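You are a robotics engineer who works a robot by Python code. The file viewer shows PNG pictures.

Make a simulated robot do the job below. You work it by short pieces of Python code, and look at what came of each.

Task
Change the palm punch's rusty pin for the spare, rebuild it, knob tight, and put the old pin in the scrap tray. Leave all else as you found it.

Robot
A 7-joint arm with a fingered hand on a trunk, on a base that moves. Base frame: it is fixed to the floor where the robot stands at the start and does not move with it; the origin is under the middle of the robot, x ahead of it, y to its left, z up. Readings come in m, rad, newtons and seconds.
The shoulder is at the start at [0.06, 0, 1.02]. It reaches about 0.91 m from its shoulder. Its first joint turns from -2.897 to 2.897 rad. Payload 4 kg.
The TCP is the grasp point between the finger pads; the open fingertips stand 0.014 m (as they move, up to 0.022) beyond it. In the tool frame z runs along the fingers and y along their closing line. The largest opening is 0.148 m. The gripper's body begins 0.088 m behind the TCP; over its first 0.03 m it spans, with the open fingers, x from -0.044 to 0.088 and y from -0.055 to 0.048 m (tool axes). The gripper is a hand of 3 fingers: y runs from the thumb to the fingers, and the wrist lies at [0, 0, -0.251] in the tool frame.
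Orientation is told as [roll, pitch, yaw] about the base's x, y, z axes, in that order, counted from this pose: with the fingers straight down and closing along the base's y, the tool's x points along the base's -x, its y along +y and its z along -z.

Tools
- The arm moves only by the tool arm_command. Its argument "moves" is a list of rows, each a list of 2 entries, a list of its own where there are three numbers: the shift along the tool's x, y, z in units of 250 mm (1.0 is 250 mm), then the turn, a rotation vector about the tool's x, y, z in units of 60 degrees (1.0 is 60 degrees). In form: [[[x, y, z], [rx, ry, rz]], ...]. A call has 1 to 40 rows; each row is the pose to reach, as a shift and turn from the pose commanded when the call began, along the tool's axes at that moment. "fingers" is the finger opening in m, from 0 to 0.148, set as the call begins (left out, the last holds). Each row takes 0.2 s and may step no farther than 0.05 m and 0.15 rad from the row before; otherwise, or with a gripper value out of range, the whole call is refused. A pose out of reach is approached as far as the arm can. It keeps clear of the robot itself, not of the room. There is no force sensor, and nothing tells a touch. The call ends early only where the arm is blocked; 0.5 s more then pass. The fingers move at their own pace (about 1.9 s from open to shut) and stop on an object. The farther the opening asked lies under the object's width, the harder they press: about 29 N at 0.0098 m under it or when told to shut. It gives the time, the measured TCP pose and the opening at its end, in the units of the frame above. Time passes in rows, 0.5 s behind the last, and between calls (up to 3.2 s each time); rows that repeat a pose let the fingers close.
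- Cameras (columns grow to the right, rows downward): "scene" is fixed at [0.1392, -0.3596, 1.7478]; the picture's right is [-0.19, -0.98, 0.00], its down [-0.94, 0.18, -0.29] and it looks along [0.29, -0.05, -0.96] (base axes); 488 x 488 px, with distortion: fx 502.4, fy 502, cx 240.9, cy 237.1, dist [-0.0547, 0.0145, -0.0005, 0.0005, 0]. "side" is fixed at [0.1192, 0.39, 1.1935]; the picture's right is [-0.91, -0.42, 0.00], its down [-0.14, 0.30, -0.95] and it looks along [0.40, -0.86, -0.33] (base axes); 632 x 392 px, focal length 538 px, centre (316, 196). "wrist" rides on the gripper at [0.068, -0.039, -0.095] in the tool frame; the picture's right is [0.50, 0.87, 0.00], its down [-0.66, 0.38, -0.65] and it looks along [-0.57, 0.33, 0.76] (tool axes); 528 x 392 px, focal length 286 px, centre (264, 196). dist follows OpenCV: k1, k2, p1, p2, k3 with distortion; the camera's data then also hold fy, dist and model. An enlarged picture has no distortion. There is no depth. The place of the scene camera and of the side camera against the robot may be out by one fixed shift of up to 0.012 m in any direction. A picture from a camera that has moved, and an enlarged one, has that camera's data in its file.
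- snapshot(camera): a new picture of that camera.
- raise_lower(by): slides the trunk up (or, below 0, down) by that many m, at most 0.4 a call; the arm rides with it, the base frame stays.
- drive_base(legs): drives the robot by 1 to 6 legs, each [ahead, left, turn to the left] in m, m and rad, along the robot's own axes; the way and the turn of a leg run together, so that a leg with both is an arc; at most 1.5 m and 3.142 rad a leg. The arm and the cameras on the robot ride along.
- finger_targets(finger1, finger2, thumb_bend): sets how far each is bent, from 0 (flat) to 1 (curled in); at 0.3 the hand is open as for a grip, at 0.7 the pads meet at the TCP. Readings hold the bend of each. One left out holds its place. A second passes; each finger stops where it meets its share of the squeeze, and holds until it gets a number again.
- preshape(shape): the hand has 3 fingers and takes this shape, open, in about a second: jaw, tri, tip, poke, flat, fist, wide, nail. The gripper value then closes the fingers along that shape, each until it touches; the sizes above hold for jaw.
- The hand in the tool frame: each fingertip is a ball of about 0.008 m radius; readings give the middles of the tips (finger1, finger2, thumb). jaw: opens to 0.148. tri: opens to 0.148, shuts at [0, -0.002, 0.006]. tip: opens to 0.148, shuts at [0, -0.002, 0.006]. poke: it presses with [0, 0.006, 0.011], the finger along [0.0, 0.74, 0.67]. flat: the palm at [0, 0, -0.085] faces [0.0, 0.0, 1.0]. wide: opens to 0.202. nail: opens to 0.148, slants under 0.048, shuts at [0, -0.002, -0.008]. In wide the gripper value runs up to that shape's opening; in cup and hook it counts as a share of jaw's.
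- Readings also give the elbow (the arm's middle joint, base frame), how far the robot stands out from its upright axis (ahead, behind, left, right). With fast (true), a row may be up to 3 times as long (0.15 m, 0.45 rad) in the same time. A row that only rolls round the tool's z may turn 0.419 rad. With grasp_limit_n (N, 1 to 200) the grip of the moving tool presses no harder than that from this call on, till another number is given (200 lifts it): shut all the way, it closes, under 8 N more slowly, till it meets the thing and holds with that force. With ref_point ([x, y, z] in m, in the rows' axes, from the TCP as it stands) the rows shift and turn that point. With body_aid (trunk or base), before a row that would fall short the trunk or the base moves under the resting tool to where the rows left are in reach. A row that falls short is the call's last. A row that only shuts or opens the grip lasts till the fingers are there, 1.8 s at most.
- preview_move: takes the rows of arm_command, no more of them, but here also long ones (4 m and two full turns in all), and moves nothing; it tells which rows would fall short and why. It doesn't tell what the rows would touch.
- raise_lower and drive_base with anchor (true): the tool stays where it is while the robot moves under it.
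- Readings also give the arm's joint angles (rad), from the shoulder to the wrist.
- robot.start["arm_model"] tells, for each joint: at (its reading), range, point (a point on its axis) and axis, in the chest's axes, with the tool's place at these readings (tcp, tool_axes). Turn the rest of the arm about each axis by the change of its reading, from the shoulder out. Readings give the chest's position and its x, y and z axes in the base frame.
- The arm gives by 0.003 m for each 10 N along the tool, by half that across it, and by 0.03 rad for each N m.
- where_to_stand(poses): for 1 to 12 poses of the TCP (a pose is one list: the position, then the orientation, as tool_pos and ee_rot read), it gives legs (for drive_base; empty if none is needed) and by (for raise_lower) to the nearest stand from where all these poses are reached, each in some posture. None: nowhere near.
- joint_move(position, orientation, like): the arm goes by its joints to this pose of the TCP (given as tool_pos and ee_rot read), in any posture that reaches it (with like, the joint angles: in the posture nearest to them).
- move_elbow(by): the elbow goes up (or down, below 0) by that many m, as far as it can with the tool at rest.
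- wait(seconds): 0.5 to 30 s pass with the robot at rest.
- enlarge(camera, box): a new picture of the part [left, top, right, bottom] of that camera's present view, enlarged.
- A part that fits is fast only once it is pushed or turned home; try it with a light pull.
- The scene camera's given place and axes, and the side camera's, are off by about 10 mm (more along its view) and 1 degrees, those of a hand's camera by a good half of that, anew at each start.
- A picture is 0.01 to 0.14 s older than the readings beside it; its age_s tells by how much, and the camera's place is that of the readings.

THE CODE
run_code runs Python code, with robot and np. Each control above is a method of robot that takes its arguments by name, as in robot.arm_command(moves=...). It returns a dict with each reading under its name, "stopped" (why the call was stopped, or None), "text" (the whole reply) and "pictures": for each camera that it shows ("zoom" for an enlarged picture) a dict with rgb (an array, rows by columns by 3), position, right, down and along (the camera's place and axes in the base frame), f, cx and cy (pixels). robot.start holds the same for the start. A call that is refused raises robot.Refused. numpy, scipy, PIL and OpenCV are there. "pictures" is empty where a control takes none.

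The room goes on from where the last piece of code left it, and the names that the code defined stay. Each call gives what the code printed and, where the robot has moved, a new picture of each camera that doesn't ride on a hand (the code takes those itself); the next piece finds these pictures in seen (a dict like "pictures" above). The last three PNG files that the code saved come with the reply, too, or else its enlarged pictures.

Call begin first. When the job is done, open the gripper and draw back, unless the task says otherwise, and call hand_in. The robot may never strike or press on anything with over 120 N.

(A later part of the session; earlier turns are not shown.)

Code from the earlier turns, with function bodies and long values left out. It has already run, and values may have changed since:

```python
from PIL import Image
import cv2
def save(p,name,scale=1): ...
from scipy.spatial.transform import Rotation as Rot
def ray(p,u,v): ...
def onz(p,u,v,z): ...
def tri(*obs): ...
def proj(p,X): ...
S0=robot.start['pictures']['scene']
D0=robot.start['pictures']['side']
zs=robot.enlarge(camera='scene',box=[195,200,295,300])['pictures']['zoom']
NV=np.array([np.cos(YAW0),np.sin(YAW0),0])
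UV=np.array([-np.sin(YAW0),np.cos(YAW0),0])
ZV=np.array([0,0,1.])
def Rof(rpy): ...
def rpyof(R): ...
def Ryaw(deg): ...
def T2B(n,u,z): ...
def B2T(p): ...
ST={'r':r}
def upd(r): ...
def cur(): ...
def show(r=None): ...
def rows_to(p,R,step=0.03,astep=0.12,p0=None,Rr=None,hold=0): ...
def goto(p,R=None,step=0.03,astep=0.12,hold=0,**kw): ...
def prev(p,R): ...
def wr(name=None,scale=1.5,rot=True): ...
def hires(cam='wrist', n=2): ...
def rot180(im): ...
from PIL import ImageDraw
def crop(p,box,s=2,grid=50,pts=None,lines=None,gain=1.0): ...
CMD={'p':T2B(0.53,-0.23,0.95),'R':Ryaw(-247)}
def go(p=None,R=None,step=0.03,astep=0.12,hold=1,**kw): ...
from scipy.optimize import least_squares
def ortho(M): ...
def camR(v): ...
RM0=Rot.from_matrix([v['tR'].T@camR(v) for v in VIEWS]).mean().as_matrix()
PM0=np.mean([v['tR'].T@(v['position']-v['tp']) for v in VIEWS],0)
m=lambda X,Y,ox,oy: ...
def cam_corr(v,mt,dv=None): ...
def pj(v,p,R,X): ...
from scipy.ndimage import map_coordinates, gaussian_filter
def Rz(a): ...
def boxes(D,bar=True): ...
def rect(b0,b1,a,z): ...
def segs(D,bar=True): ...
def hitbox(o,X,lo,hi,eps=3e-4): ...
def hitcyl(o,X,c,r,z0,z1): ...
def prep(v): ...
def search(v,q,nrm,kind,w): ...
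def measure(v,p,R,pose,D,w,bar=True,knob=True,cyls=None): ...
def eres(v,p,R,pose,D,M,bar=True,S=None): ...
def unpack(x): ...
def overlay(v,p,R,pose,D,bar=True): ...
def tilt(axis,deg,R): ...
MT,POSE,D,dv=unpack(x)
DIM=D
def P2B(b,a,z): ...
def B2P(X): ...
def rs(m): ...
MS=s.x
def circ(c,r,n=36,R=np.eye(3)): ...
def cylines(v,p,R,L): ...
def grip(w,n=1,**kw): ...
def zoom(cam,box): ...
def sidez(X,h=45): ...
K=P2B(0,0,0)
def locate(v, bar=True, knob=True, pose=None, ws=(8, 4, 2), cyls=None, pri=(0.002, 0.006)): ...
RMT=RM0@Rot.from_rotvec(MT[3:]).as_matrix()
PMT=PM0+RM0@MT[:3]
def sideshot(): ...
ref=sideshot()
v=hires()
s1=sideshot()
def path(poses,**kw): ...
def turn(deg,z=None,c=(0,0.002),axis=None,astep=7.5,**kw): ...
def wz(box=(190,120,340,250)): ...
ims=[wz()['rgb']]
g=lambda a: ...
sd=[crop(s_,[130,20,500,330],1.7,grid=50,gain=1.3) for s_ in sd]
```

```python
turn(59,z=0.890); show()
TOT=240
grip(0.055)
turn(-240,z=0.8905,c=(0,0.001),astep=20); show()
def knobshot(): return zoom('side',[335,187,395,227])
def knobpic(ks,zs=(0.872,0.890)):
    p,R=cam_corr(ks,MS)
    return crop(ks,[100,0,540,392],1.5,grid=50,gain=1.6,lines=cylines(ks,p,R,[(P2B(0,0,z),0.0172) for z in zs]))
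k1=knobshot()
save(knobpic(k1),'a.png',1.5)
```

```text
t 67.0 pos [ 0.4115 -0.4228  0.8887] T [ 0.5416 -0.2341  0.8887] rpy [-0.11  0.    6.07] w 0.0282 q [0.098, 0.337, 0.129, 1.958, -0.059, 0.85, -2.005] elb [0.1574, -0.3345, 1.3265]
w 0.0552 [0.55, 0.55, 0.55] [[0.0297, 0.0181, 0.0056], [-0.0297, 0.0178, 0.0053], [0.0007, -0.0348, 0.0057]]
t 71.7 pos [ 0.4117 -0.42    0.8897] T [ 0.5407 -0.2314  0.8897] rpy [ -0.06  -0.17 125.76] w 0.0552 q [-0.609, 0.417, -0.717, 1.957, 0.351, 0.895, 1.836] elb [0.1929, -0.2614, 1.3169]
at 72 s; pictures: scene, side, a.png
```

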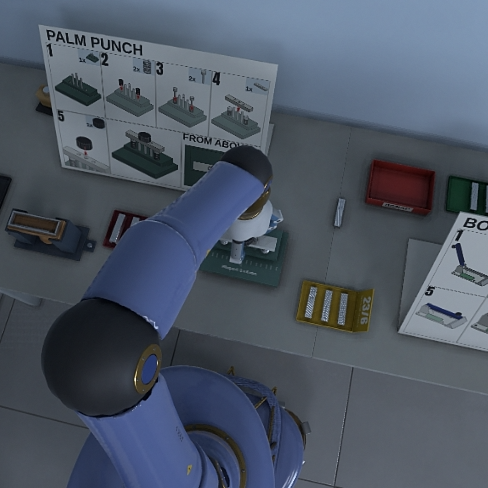

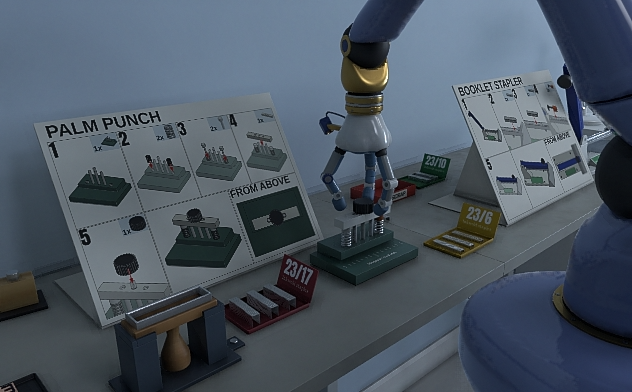

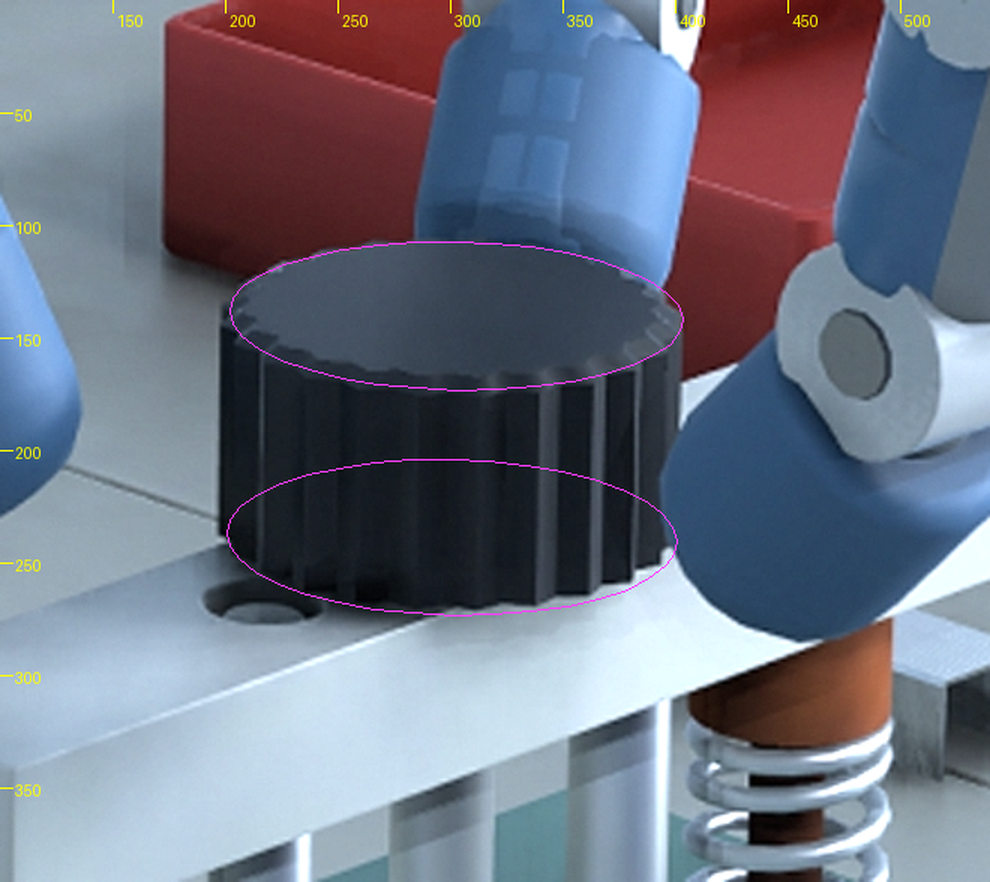

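```python
def stroke(zk,pull=0.0025,lim=14):
    # zk: TCP height at the start
    go(np.r_[CMD['p'][:2],zk])
    grip(0.0,grasp_limit_n=lim)
    turn(240,z=zk+0.0009,c=(0,0.0012),astep=12)
    a=knobshot()
    go(CMD['p']+[0,0,pull],hold=2); show()
    b=knobshot()
    return a,b
a,b=stroke(0.8903)
save(np.hstack([knobpic(a),knobpic(b)]),'a.png')
```

```text
w 0.0288 [0.63, 0.62, 0.63] [[0.019, 0.0109, 0.0059], [-0.0196, 0.0105, 0.0053], [-0.0006, -0.0204, 0.0044]]
t 79.3 pos [ 0.4088 -0.4236  0.8903] T [ 0.5394 -0.2359  0.8903] rpy [-0.11  0.34  6.42] w 0.0272 q [0.075, 0.333, 0.101, 1.957, -0.049, 0.859, -2.021] elb [0.1586, -0.334, 1.3265]
at 79 s; pictures: scene, side, a.png
```

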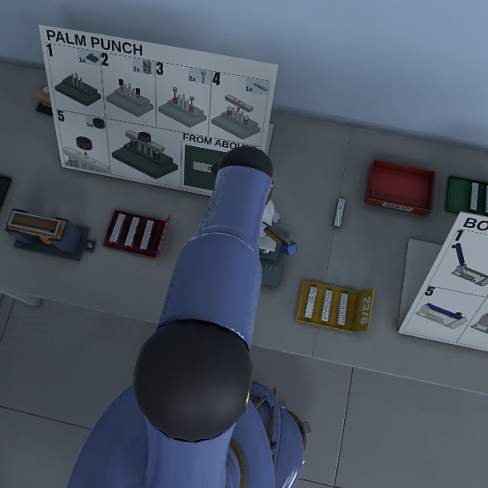

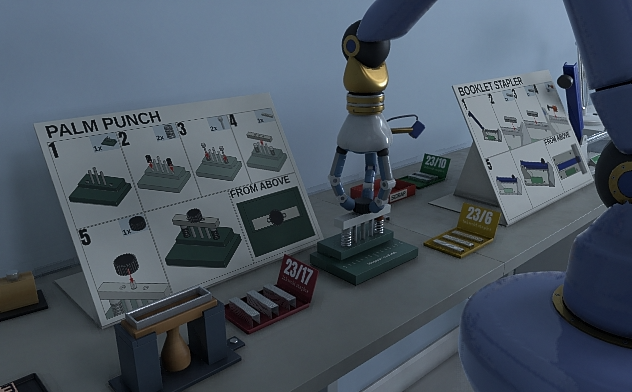

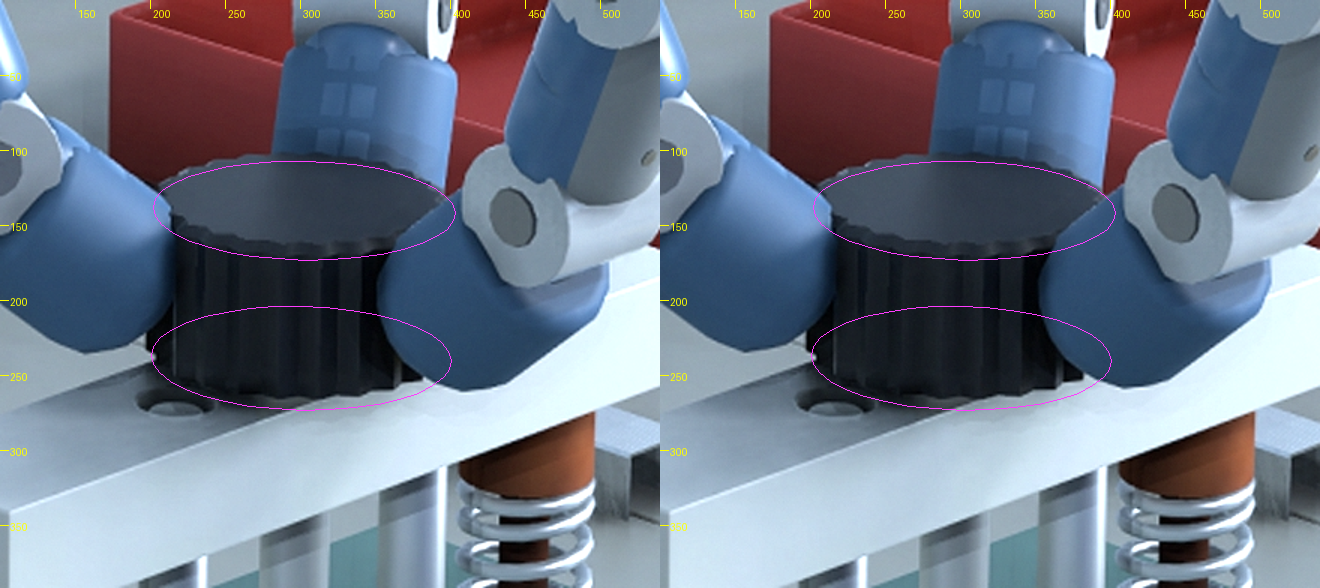

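```python
TOT=480
def edge_y(ks,x0=285,x1=325,y0=215,y1=285):
    # the knob's lower front edge (dark above, lighter below)
    g=gaussian_filter(ks['rgb'].astype(float).mean(2),1)[y0:y1,x0:x1].mean(1); d=np.diff(np.log(g+3)); j=int(d.argmax())
    return y0+j
def top_y(ks):
    g=gaussian_filter(ks['rgb'].astype(float)[...,0]-ks['rgb'].astype(float)[...,2],1)[40:140,255:275].mean(1); return 40+int(np.diff(g).argmin())
print(edge_y(k1),edge_y(a),edge_y(b),top_y(k1),top_y(a),top_y(b))
def back(z):
    go(np.r_[CMD['p'][:2],z]); grip(0.055); turn(-240,c=(0,0.001),astep=20)
zk=0.8912
for k in range(3):
    back(zk)
    a,b=stroke(zk); TOT+=240; zk+=0.00085
    print(TOT,edge_y(a),edge_y(b),top_y(a),top_y(b),cur()[0][2]-CMD['p'][2])
    if top_y(a)-top_y(b)>4: break
save(np.hstack([knobpic(a),knobpic(b)]),'a.png')
```

```text
269 264 264 107 102 102
w 0.0567 [0.55, 0.55, 0.55] [[0.0314, 0.0182, 0.0055], [-0.0312, 0.0174, 0.0059], [-0.0003, -0.0361, 0.0062]]
w 0.0281 [0.62, 0.62, 0.63] [[0.0191, 0.0118, 0.0045], [-0.0205, 0.012, 0.0064], [0.0008, -0.0196, 0.0058]]
t 93.4 pos [ 0.4115 -0.4229  0.8924] T [ 0.5416 -0.2342  0.8924] rpy [0.23 0.06 5.79] w 0.0274 q [0.082, 0.332, 0.108, 1.957, -0.04, 0.859, -2.018] elb [0.1614, -0.3343, 1.3276]
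720 260 260 98 98 -0.0021999999999999797
w 0.0563 [0.55, 0.55, 0.55] [[0.0316, 0.0176, 0.0066], [-0.0306, 0.0166, 0.006], [-0.0003, -0.0346, 0.0056]]
w 0.03 [0.63, 0.62, 0.62] [[0.0197, 0.0104, 0.0048], [-0.0191, 0.011, 0.005], [0.0001, -0.0198, 0.0051]]
t 106.5 pos [ 0.4115 -0.4225  0.8929] T [ 0.5415 -0.2338  0.8929] rpy [0.   0.06 6.3 ] w 0.0277 q [0.082, 0.328, 0.11, 1.957, -0.047, 0.86, -2.019] elb [0.1589, -0.3312, 1.3278]
960 262 262 94 94 -0.002549999999999941
w 0.0541 [0.55, 0.56, 0.55] [[0.0313, 0.0173, 0.0062], [-0.0303, 0.0177, 0.0056], [0.0, -0.0348, 0.006]]
w 0.0287 [0.63, 0.62, 0.63] [[0.0188, 0.01, 0.005], [-0.0211, 0.0111, 0.0049], [-0.0002, -0.0191, 0.0046]]
t 119.7 pos [ 0.4097 -0.4237  0.8933] T [ 0.5402 -0.2356  0.8933] rpy [0.  0.4 6.3] w 0.0284 q [0.098, 0.328, 0.131, 1.953, -0.059, 0.869, -2.007] elb [0.156, -0.3373, 1.3267]
1200 250 250 89 89 -0.0030000000000000027
at 120 s; pictures: scene, side, a.png
```

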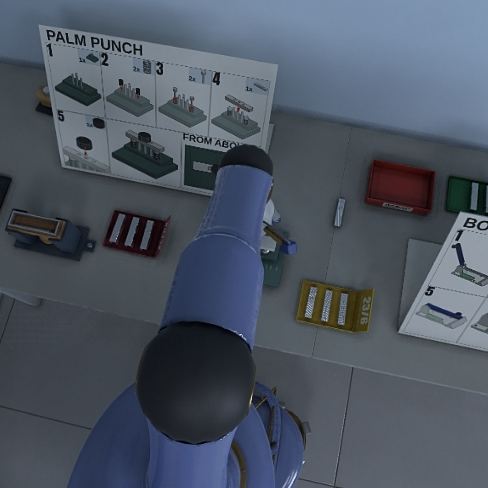

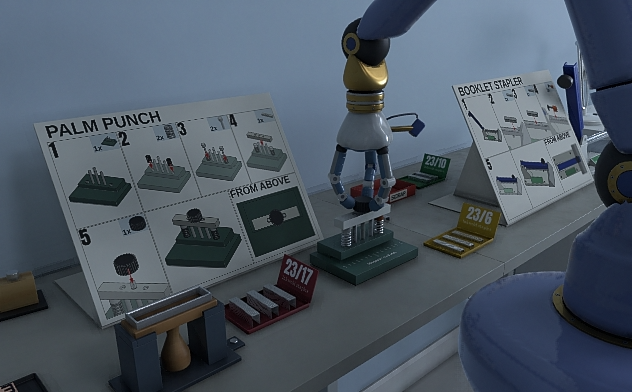

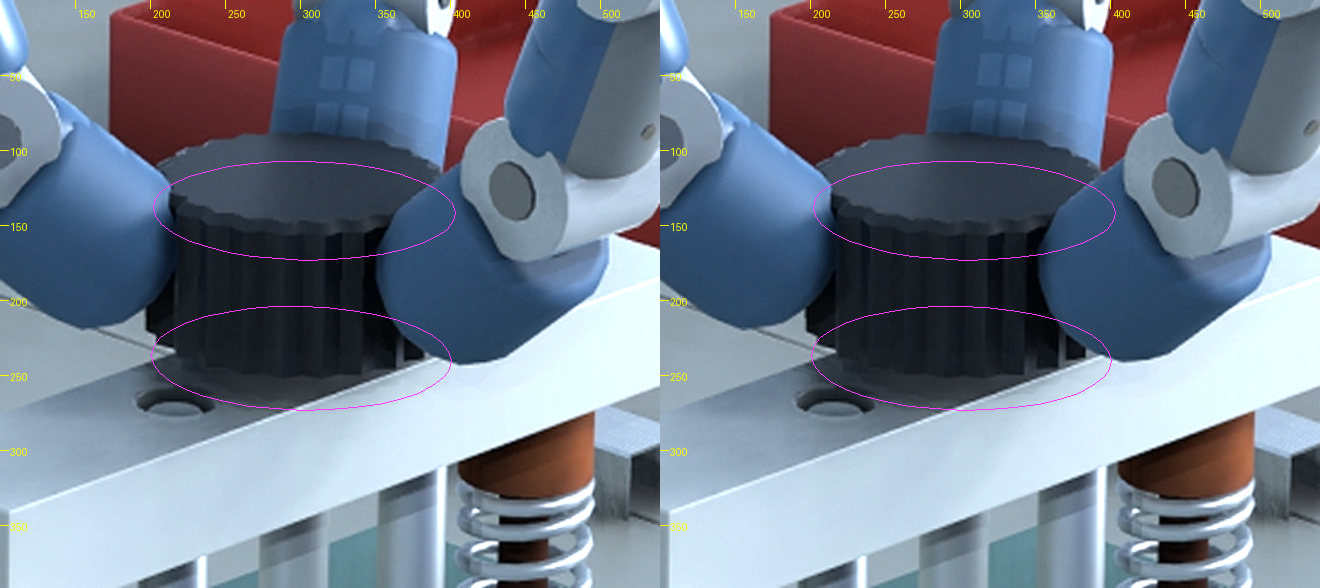

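```python
for k in range(4):
    back(zk)
    a,b=stroke(zk); TOT+=240; zk+=0.00085
    print(TOT,edge_y(a),edge_y(b),top_y(a),top_y(b),cur()[0][2]-CMD['p'][2])
    if top_y(a)-top_y(b)>3: break
save(np.hstack([knobpic(a),knobpic(b)]),'a.png')
```

```text
w 0.0557 [0.55, 0.55, 0.55] [[0.0311, 0.0179, 0.006], [-0.03, 0.0169, 0.0055], [0.0002, -0.0357, 0.0068]]
w 0.0287 [0.62, 0.62, 0.63] [[0.0201, 0.011, 0.005], [-0.0196, 0.0117, 0.005], [0.0001, -0.0194, 0.0063]]
t 133.1 pos [ 0.4107 -0.4236  0.8961] T [ 0.5411 -0.2351  0.8961] rpy [ 0.11 -0.17  6.25] w 0.0295 q [0.072, 0.321, 0.096, 1.95, -0.035, 0.871, -2.026] elb [0.1547, -0.3321, 1.3295]
1440 242 224 78 60 -0.0010499999999999954
at 133 s; pictures: scene, side, a.png
```

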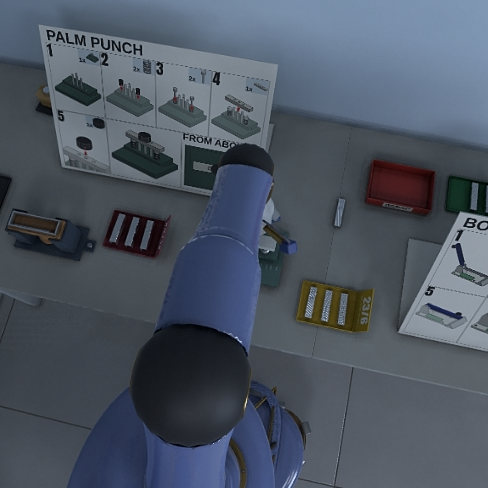

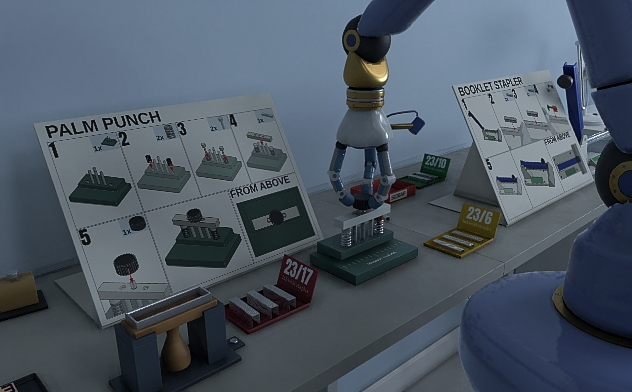

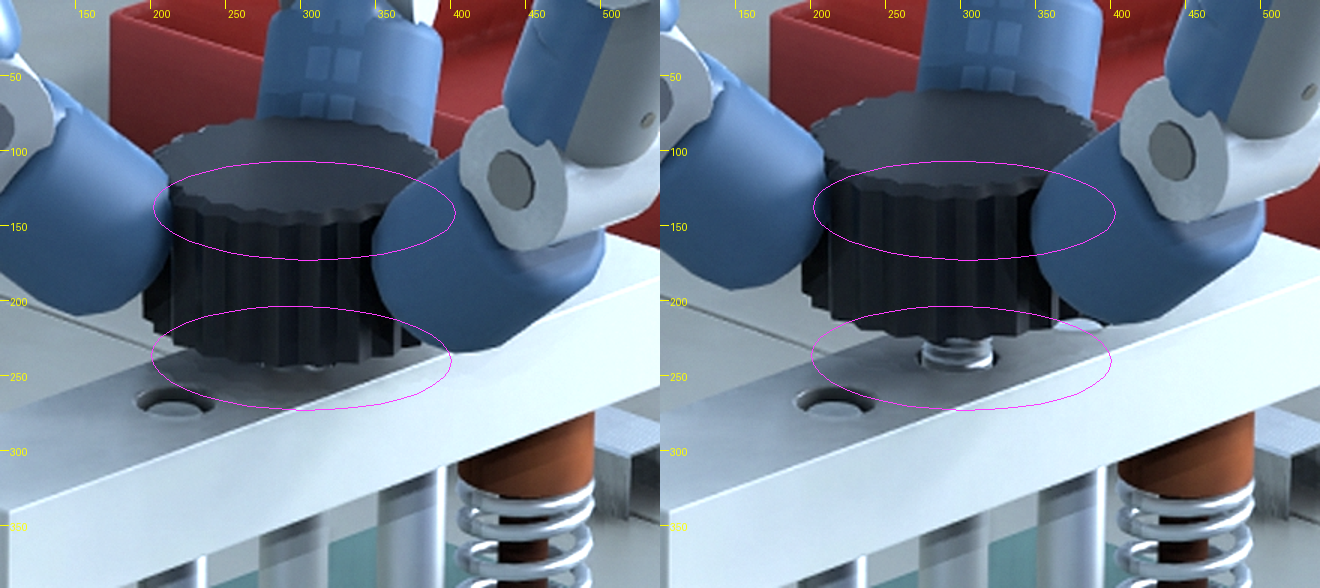

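```python
go(CMD['p']+[0,0,0.012],step=0.003); 
go(CMD['p']+[0,0,0.03],step=0.01,hold=2); show()
a=sideshot(); p,R=cam_corr(a,MS)
L=[(P2B(0,0,z),0.004) for z in (0.872,0.880)]
D=DIM
ln=[pj(a,p,R,np.array([P2B(D['sb1'],D['sa'],z),P2B(D['sb0'],D['sa'],z),P2B(D['sb0'],-D['sa'],z)]))-0.5 for z in (0.785,0.780)]
save(crop(a,[100,0,540,392],3,lines=cylines(a,p,R,L)+ln,gain=1.4),'a.png')
v=hires(); locate(v,knob=False); print(B2P(CMD['p']))
save(crop(v,[200,0,850,600],1.6,lines=overlay(v,v['p'],v['R'],POSE,DIM),gain=1.2),'b.png')
```

```text
t 135.8 pos [ 0.4102 -0.4216  0.9402] T [ 0.5399 -0.2335  0.9402] rpy [ 0.06 -0.17  6.13] w 0.029 q [0.077, 0.258, 0.103, 1.894, -0.026, 0.988, -2.032] elb [0.1359, -0.3212, 1.3355]
n 179 res 0.44 d [-1.2  0.9 -1.  -4.4 -5.2  1.3] tool(P) [0.0016 0.0001 0.9393] rpy [-0.17 -0.45  6.17]
[ 0.0006 -0.001   0.9392]
at 136 s; pictures: scene, side, a.png, b.png
```

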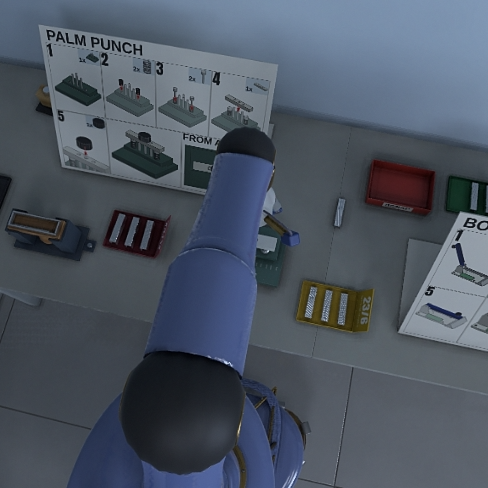

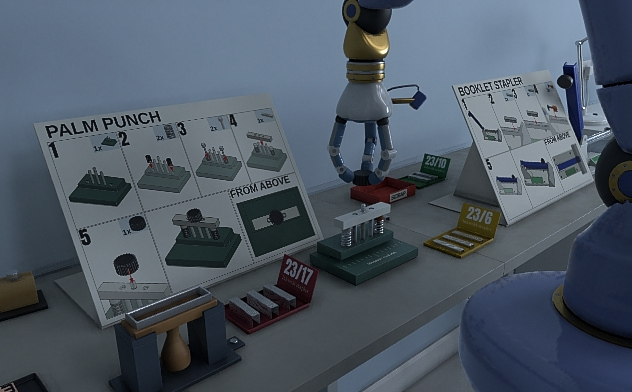

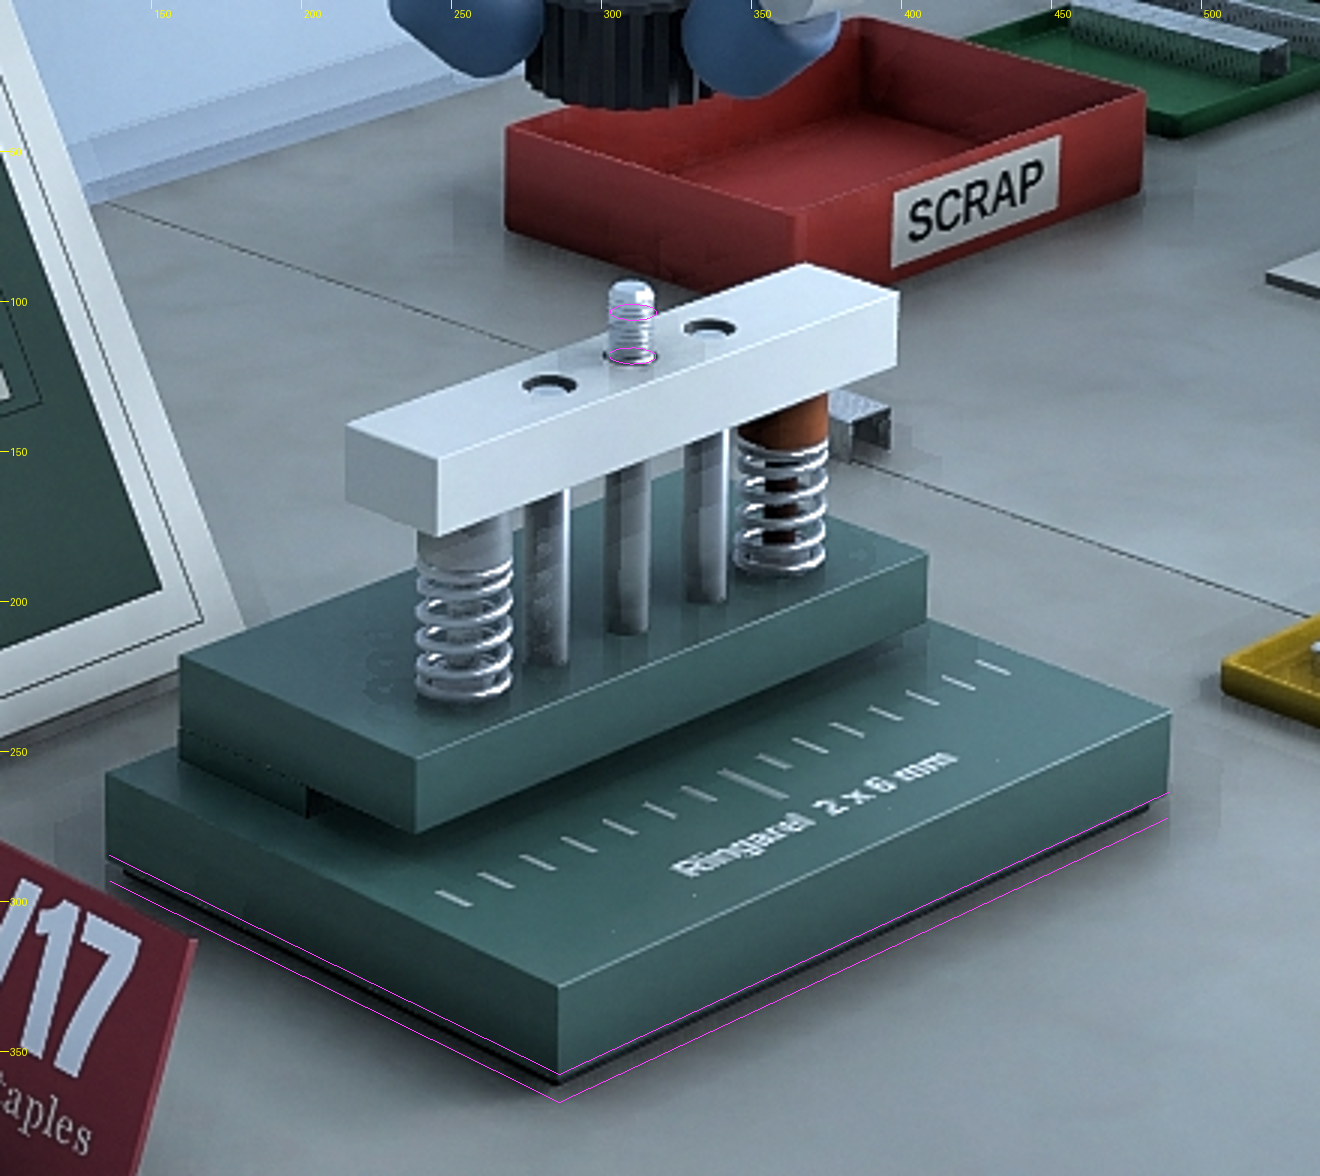

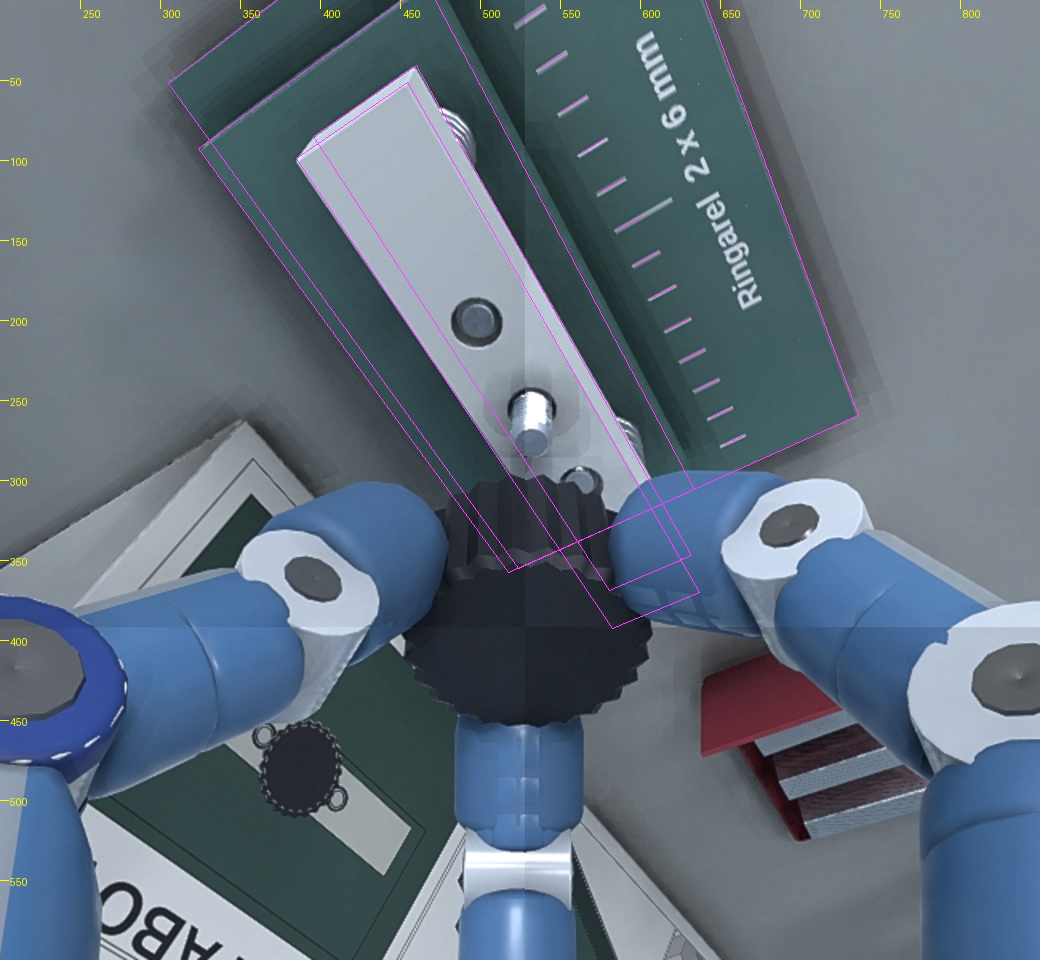

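```python
ZT=0.782
cor=[((D['barb'],D['bara'],D['bart']),(201,243)),((-D['barb'],D['bara'],D['bart']),(173,346)),((D['barb'],-D['bara'],D['bart']),(800,376)),((-D['barb'],-D['bara'],D['bart']),(779,477)),((D['sb0'],D['sa'],D['st']),(37,663)),((D['sb0'],-D['sa'],D['st']),(803,840)),((D['sb1'],-D['sa'],D['st']),(914,323)),((D['sb1'],D['sa'],D['st']),(172,160)),((D['kb0'],-D['ka'],D['kt']),(793,579)),((D['kb1'],-D['ka'],D['kt']),(855,301))]
def rs(m):
    p,R=cam_corr(zs,m)
    return np.r_[(pj(zs,p,R,np.array([P2B(*c[0]) for c in cor]))-np.array([c[1] for c in cor])/2).ravel(),m[:3]/0.01*0.5,m[3:]/0.017*0.5]
s=least_squares(rs,np.zeros(6),x_scale=1e-3); MC=s.x; print(MC,s.fun.round(1))
def fixcam(v):
    m={0:MC,1:MS}.get(0 if v['position'][2]>1.7 else 1 if np.allclose(v['position'],D0['position']) else 2,MT)
    p,R=(v['p'],v['R']) if 'p' in v else cam_corr(v,m)
    q=dict(v); q.update(position=p,right=R[:,0],down=R[:,1],along=R[:,2]); return q
Sc=fixcam(S0); Sd=fixcam(D0)
def topmap(cam,n0,n1,u0,u1,z,res_=0.001):
    n=np.arange(n1,n0,-res_);u=np.arange(u1,u0,-res_); U,N=np.meshgrid(u,n)
    X=N[...,None]*NV+U[...,None]*UV+z*ZV; d=X-cam['position']; zz=d@cam['along']; x=d@cam['right']/zz;y=d@cam['down']/zz
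    if 'dist' in cam:
        k1,k2=cam['dist'][:2]; r2=x*x+y*y; s=1+k1*r2+k2*r2*r2; x=x*s;y=y*s
    im=cv2.remap(cam['rgb'],(cam['cx']+cam['f']*x-0.5).astype(np.float32),(cam['cy']+cam['f']*y-0.5).astype(np.float32),cv2.INTER_CUBIC)
    I=Image.fromarray(np.clip(im*1.4,0,255).astype(np.uint8)); d=ImageDraw.Draw(I)
    for a in np.arange(np.ceil(u0*10)/10,u1,0.1): X=(u1-a)/res_; d.line([X,0,X,I.height],fill=(160,160,0)); d.text((X+2,2),'%.1f'%a,fill=(255,255,0))
    for a in np.arange(np.ceil(n0*10)/10,n1,0.1): Y=(n1-a)/res_; d.line([0,Y,I.width,Y],fill=(160,160,0)); d.text((2,Y+2),'%.1f'%a,fill=(255,255,0))
    return np.array(I)
save(topmap(Sc,0.3,0.9,-0.7,0.4,ZT),'a.png',1.2)
for nm,a,b in [('cardTL',(39,25),(34,123)),('cardTR',(278,65),(271,93)),('cardBR',(256,204),(324,240)),('cardBL',(61,167),(103,328)),('c2TL',(460,212),(451,85)),('c2BL',(398,332),(505,225)),('spare',(48,89),(11,274))]:
    X,e=tri((Sc,*a),(Sd,*b)); print(nm,B2T(X),e[0])
```

```text
[ 0.0063  0.0061 -0.0012  0.0185 -0.0038 -0.0008] [ 0.4 -1.3  0.2  0.6  0.5 -1.4 -1.1  2.4 -0.2  0.8 -0.7 -0.2 -0.3  0.5  0.   0.3  0.9 -1.3  0.4 -0.4  0.3  0.3 -0.1  0.5 -0.1 -0. ]
cardTL [0.7913 0.1841 1.0475] 0.00018472447411335485
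cardTR [ 0.7881 -0.2382  1.0476] 0.0014427575052058817
cardBR [ 0.6413 -0.2363  0.7877] 0.0005897616203363724
cardBL [0.6413 0.186  0.7851] 0.0015883024227157222
c2TL [ 0.5895 -0.5505  1.0493] 0.002140859298537735
c2BL [ 0.4425 -0.5512  0.7853] 0.00226936085567892
spare [0.7944 0.2504 0.8338] 2.6604767750026014e-05
at 136 s; pictures: a.png
```

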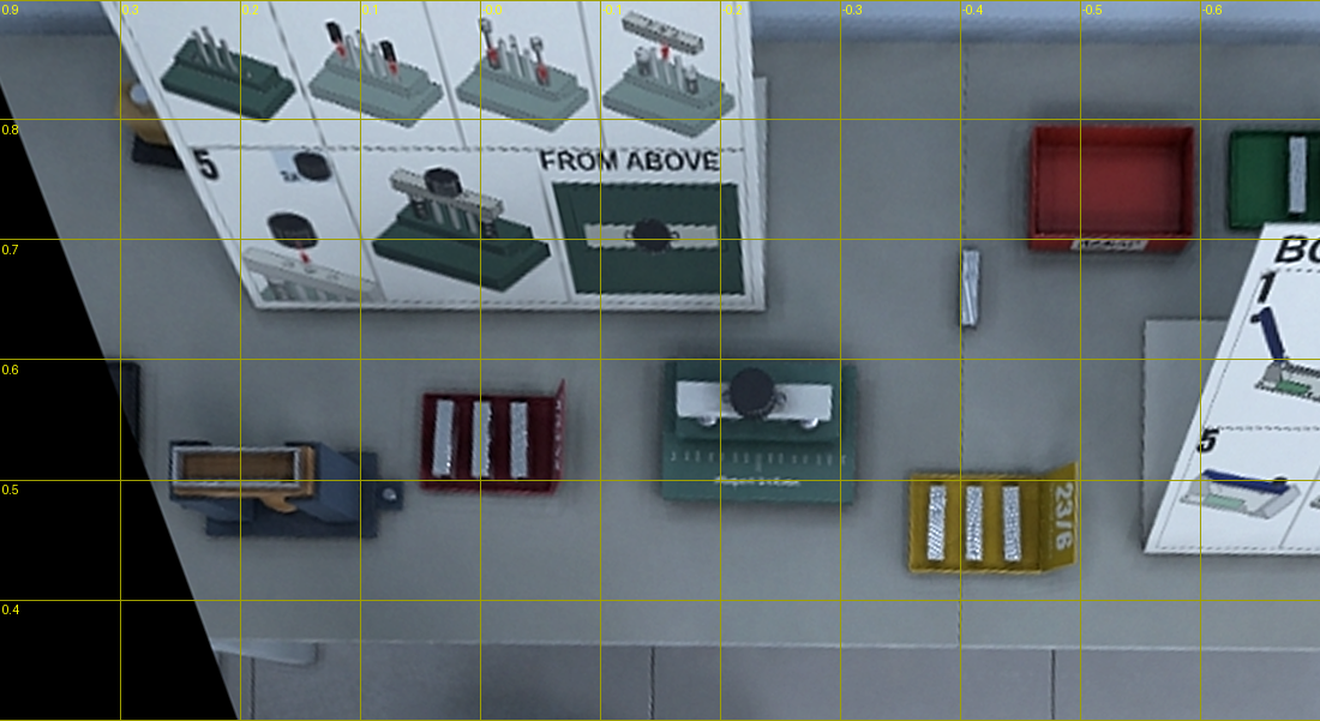

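```python
KN=T2B(0.43,-0.10,0)
go(KN+[0,0,0.93],Ryaw(-54)); ST['psi']=-54
go(KN+[0,0,0.81],step=0.02,hold=2); show()
def sidepic(X,h=25,L=(),s=2,gain=1.5,lines=()):
    a=sidez(X,h); p,R=cam_corr(a,MS)
    return crop(a,[0,0,632,392],s,lines=cylines(a,p,R,L)+[pj(a,p,R,l)-0.5 for l in lines],gain=gain)
save(sidepic(KN+[0,0,0.80],L=[(KN+[0,0,ZT],0.0175),(KN+[0,0,0.794],0.0175)]),'a.png')
```

```text
t 140.2 pos [ 0.3598 -0.2543  0.8123] T [ 0.4296 -0.098   0.8123] rpy [  0.06  -0.17 -53.86] w 0.0278 q [-0.295, 0.333, 0.157, 2.309, -0.106, 0.506, -0.485] elb [0.1736, -0.2785, 1.3273]
at 140 s; pictures: scene, side, a.png
```

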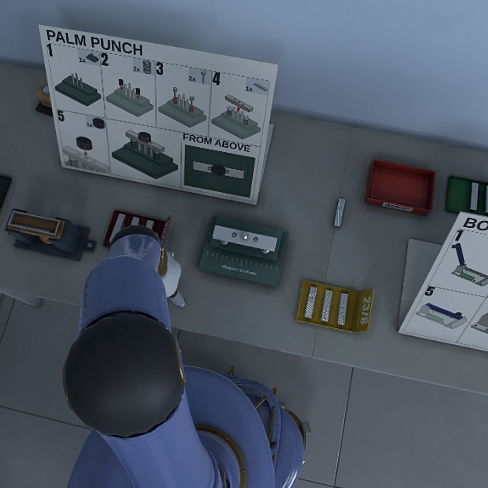

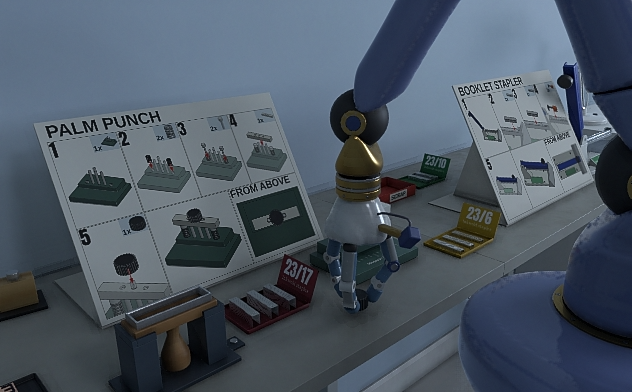

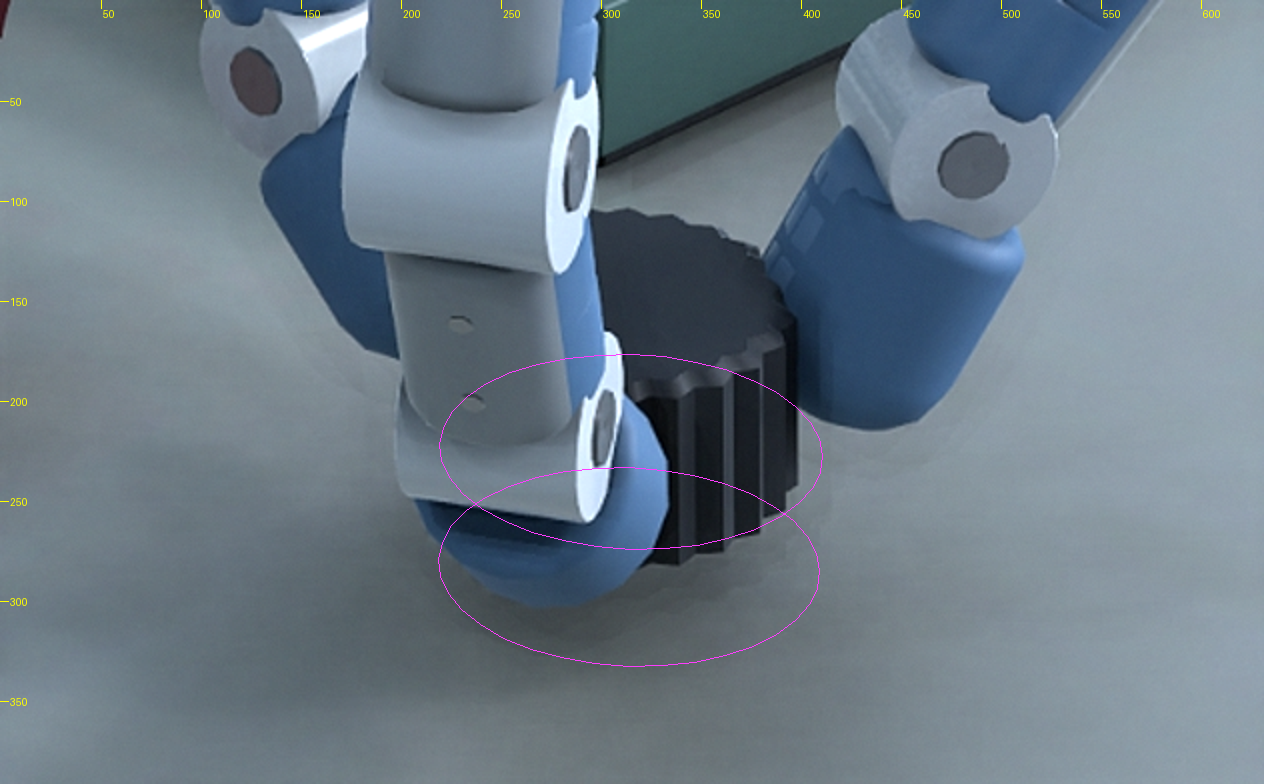

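```python
def shift(a,b,box):
    l,t,r_,bt=box
    A=a['rgb'].mean(2).astype(np.float32);B=b['rgb'].mean(2).astype(np.float32)
    m=cv2.matchTemplate(B,A[t:bt,l:r_],cv2.TM_CCOEFF_NORMED); _,mx,_,loc=cv2.minMaxLoc(m)
    x,y=loc
    sub=lambda a,b,c:0.5*(a-c)/(a-2*b+c)
    try: dx=sub(m[y,x-1],m[y,x],m[y,x+1]);dy=sub(m[y-1,x],m[y,x],m[y+1,x])
    except IndexError: dx=dy=0
    return np.round([x+dx-l,y+dy-t,mx],2)
a0=sidez(KN+[0,0,0.80],25)
for z in (0.802,0.800,0.7985,0.797):
    go(KN+[0,0,z],step=0.004,hold=2); a1=sidez(KN+[0,0,0.80],25); print(z,cur()[0][2],shift(a0,a1,(335,170,395,290)))
save(sidepic(KN+[0,0,0.80],L=[(KN+[0,0,ZT],0.0175)]),'a.png')
```

```text
0.802 0.8019 [-0.86 33.69  0.93]
0.8 0.8009 [-1.92 45.02  0.93]
0.7985 0.7995 [-2.95 51.81  0.93]
0.797 0.7983 [-2.88 56.45  0.94]
at 144 s; pictures: scene, side, a.png
```

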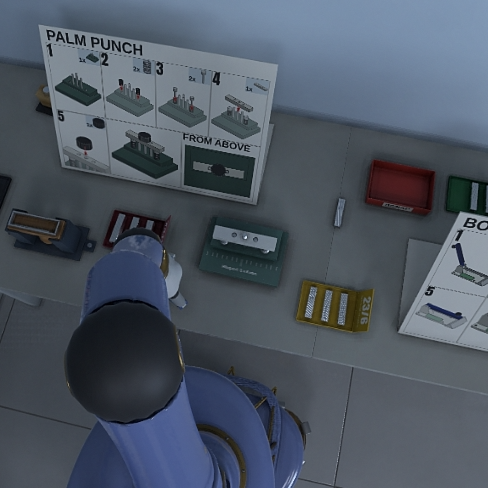

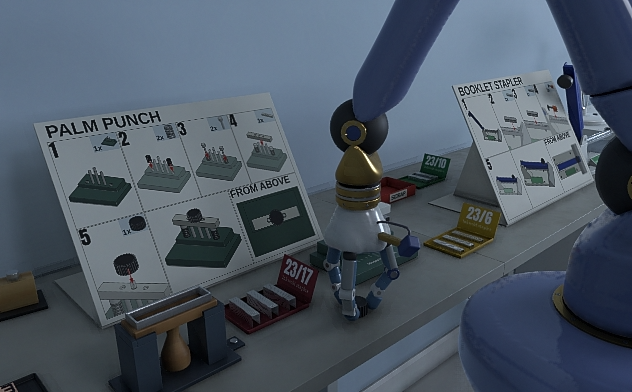

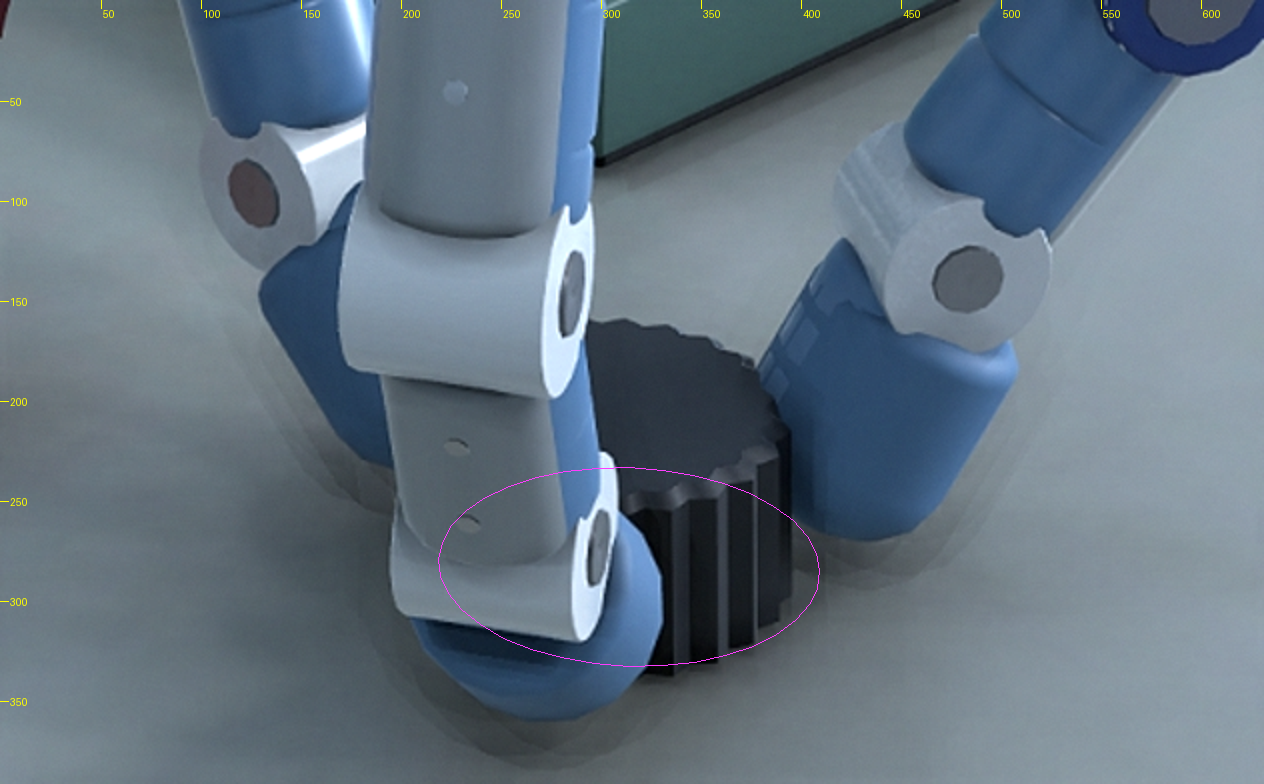

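```python
go(KN+[0,0,0.796],step=0.004,hold=2); a1=sidez(KN+[0,0,0.80],25); print(cur()[0][2],shift(a0,a1,(335,170,395,290)))
go(KN+[0,0,0.797],hold=1)
grip(0.055)
vk=hires()
go(KN+[0,0,0.84],step=0.015); vk2=hires()
go(KN+[0,0,0.93],step=0.03)
save(sidepic(KN+[0,0,0.80],L=[(KN+[0,0,ZT],0.0175),(KN+[0,0,ZT+0.018],0.0175)]),'a.png')
q=fixcam(vk2); 
save(crop(vk2,[300,100,750,500],2,lines=cylines(vk2,q['position'],camR(q),[(KN+[0,0,ZT],0.0175),(KN+[0,0,ZT+0.018],0.0175)]),gain=1.3),'b.png')
```

```text
0.7966 [-1.67 58.14  0.91]
w 0.0548 [0.55, 0.55, 0.56] [[0.0309, 0.0159, 0.0064], [-0.0306, 0.0182, 0.0063], [0.0009, -0.0351, 0.0058]]
at 149 s; pictures: scene, side, a.png, b.png
```

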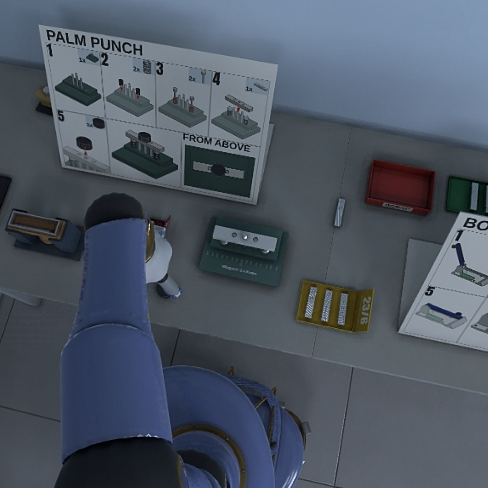

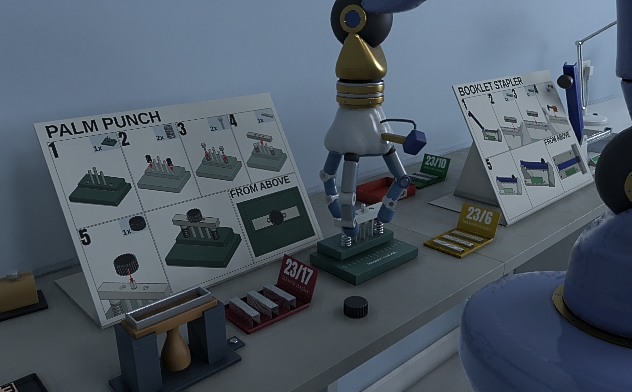

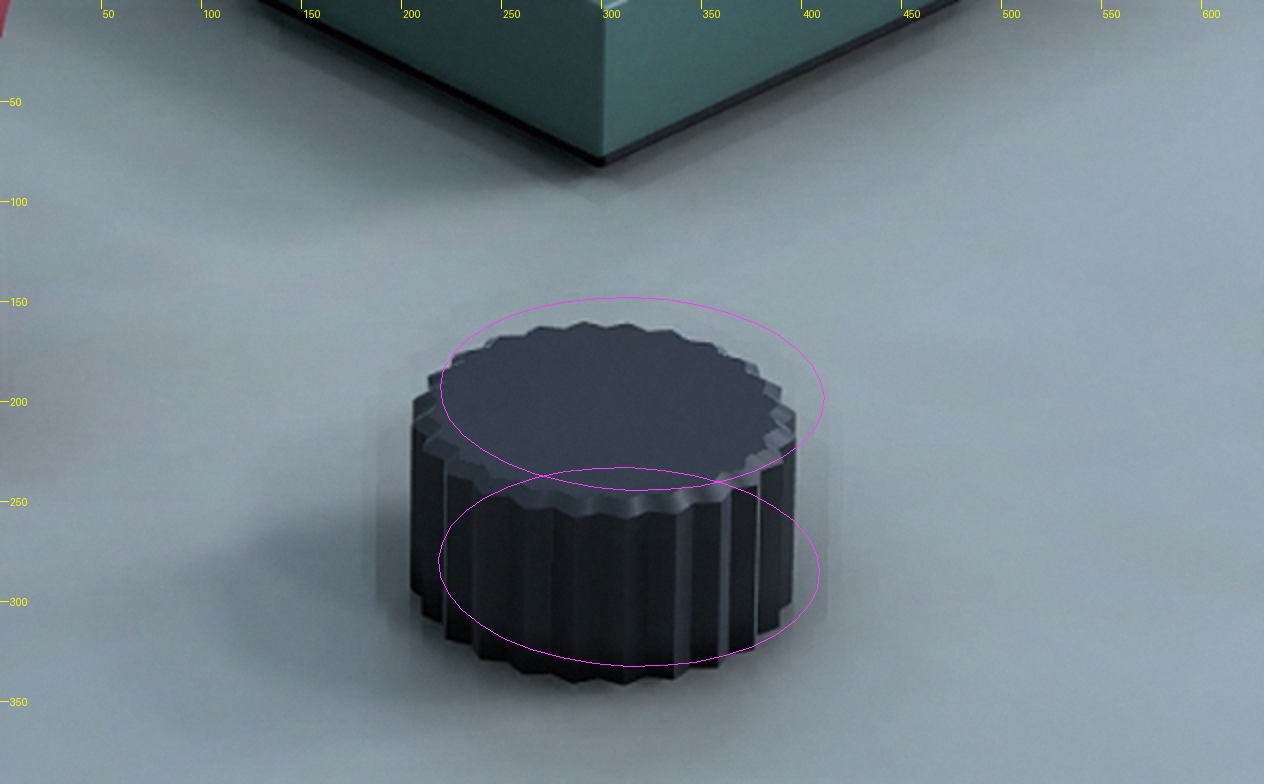

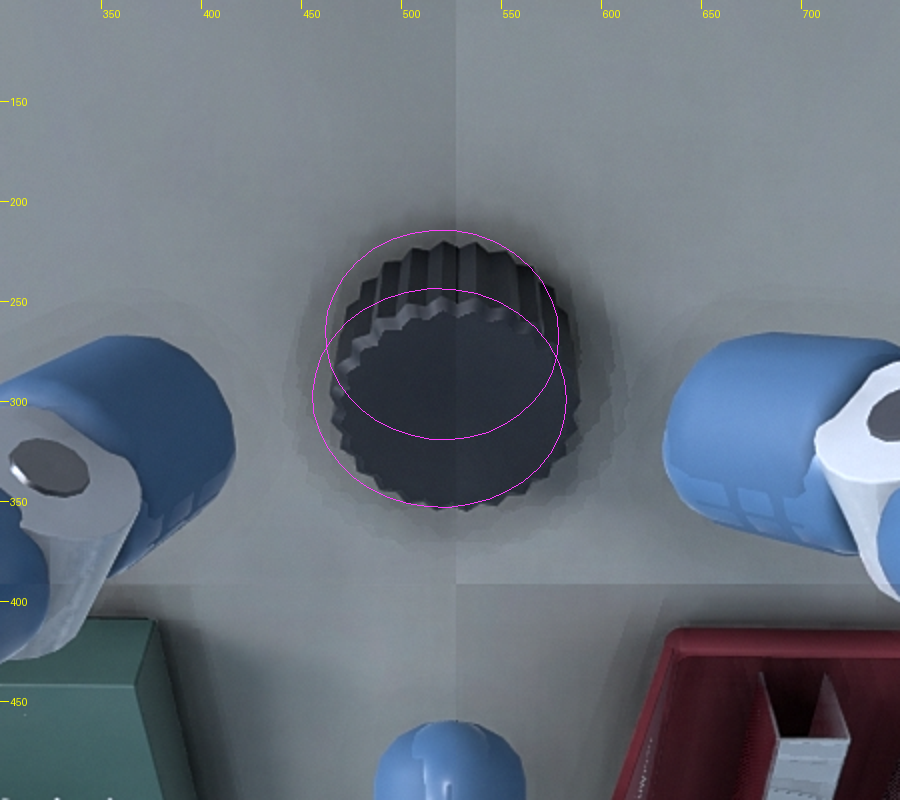

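```python
PSIB=np.degrees(POSE[2])-90
grip(0.08)
go(P2B(0.005,0,0.93),Ryaw(PSIB)); ST['psi']=PSIB
v=hires(); locate(v,knob=False,cyls=[((0,0),0.005,0.872,0.886)]); print(B2P(CMD['p']))
go(P2B(0.005,0,0.873),step=0.012,hold=2); show()
v=hires(); locate(v,knob=False,cyls=[((0,0),0.005,0.872,0.886)]); print(B2P(CMD['p']))
save(crop(v,[200,0,850,600],1.6,lines=overlay(v,v['p'],v['R'],POSE,DIM),gain=1.2),'a.png')
save(sidepic(K+[0,0,0.86],35),'b.png')
```

```text
w 0.0789 [0.49, 0.49, 0.49] [[0.0414, 0.0231, 0.0057], [-0.0405, 0.0236, 0.0062], [0.0002, -0.0471, 0.0063]]
n 206 res 0.26 d [ 1.  -0.2 -1.6  0.8 -1.6 -9.3] tool(P) [0.0058 0.0001 0.9303] rpy [  -0.26    0.29 -114.17]
[ 0.005 -0.     0.93 ]
t 153.8 pos [ 0.4155 -0.4214  0.8726] T [ 0.5447 -0.2313  0.8726] rpy [  -0.17    0.29 -113.56] w 0.0795 q [-0.063, 0.375, -0.059, 1.957, 0.035, 0.813, 0.005] elb [0.1775, -0.3247, 1.3209]
n 191 res 0.31 d [ 0.1  0.1  0.1  2.  -2.3 -8.2] tool(P) [0.0051 0.0006 0.8732] rpy [  -0.08    0.31 -114.04]
[ 0.005 -0.     0.873]
at 154 s; pictures: scene, side, a.png, b.png
```

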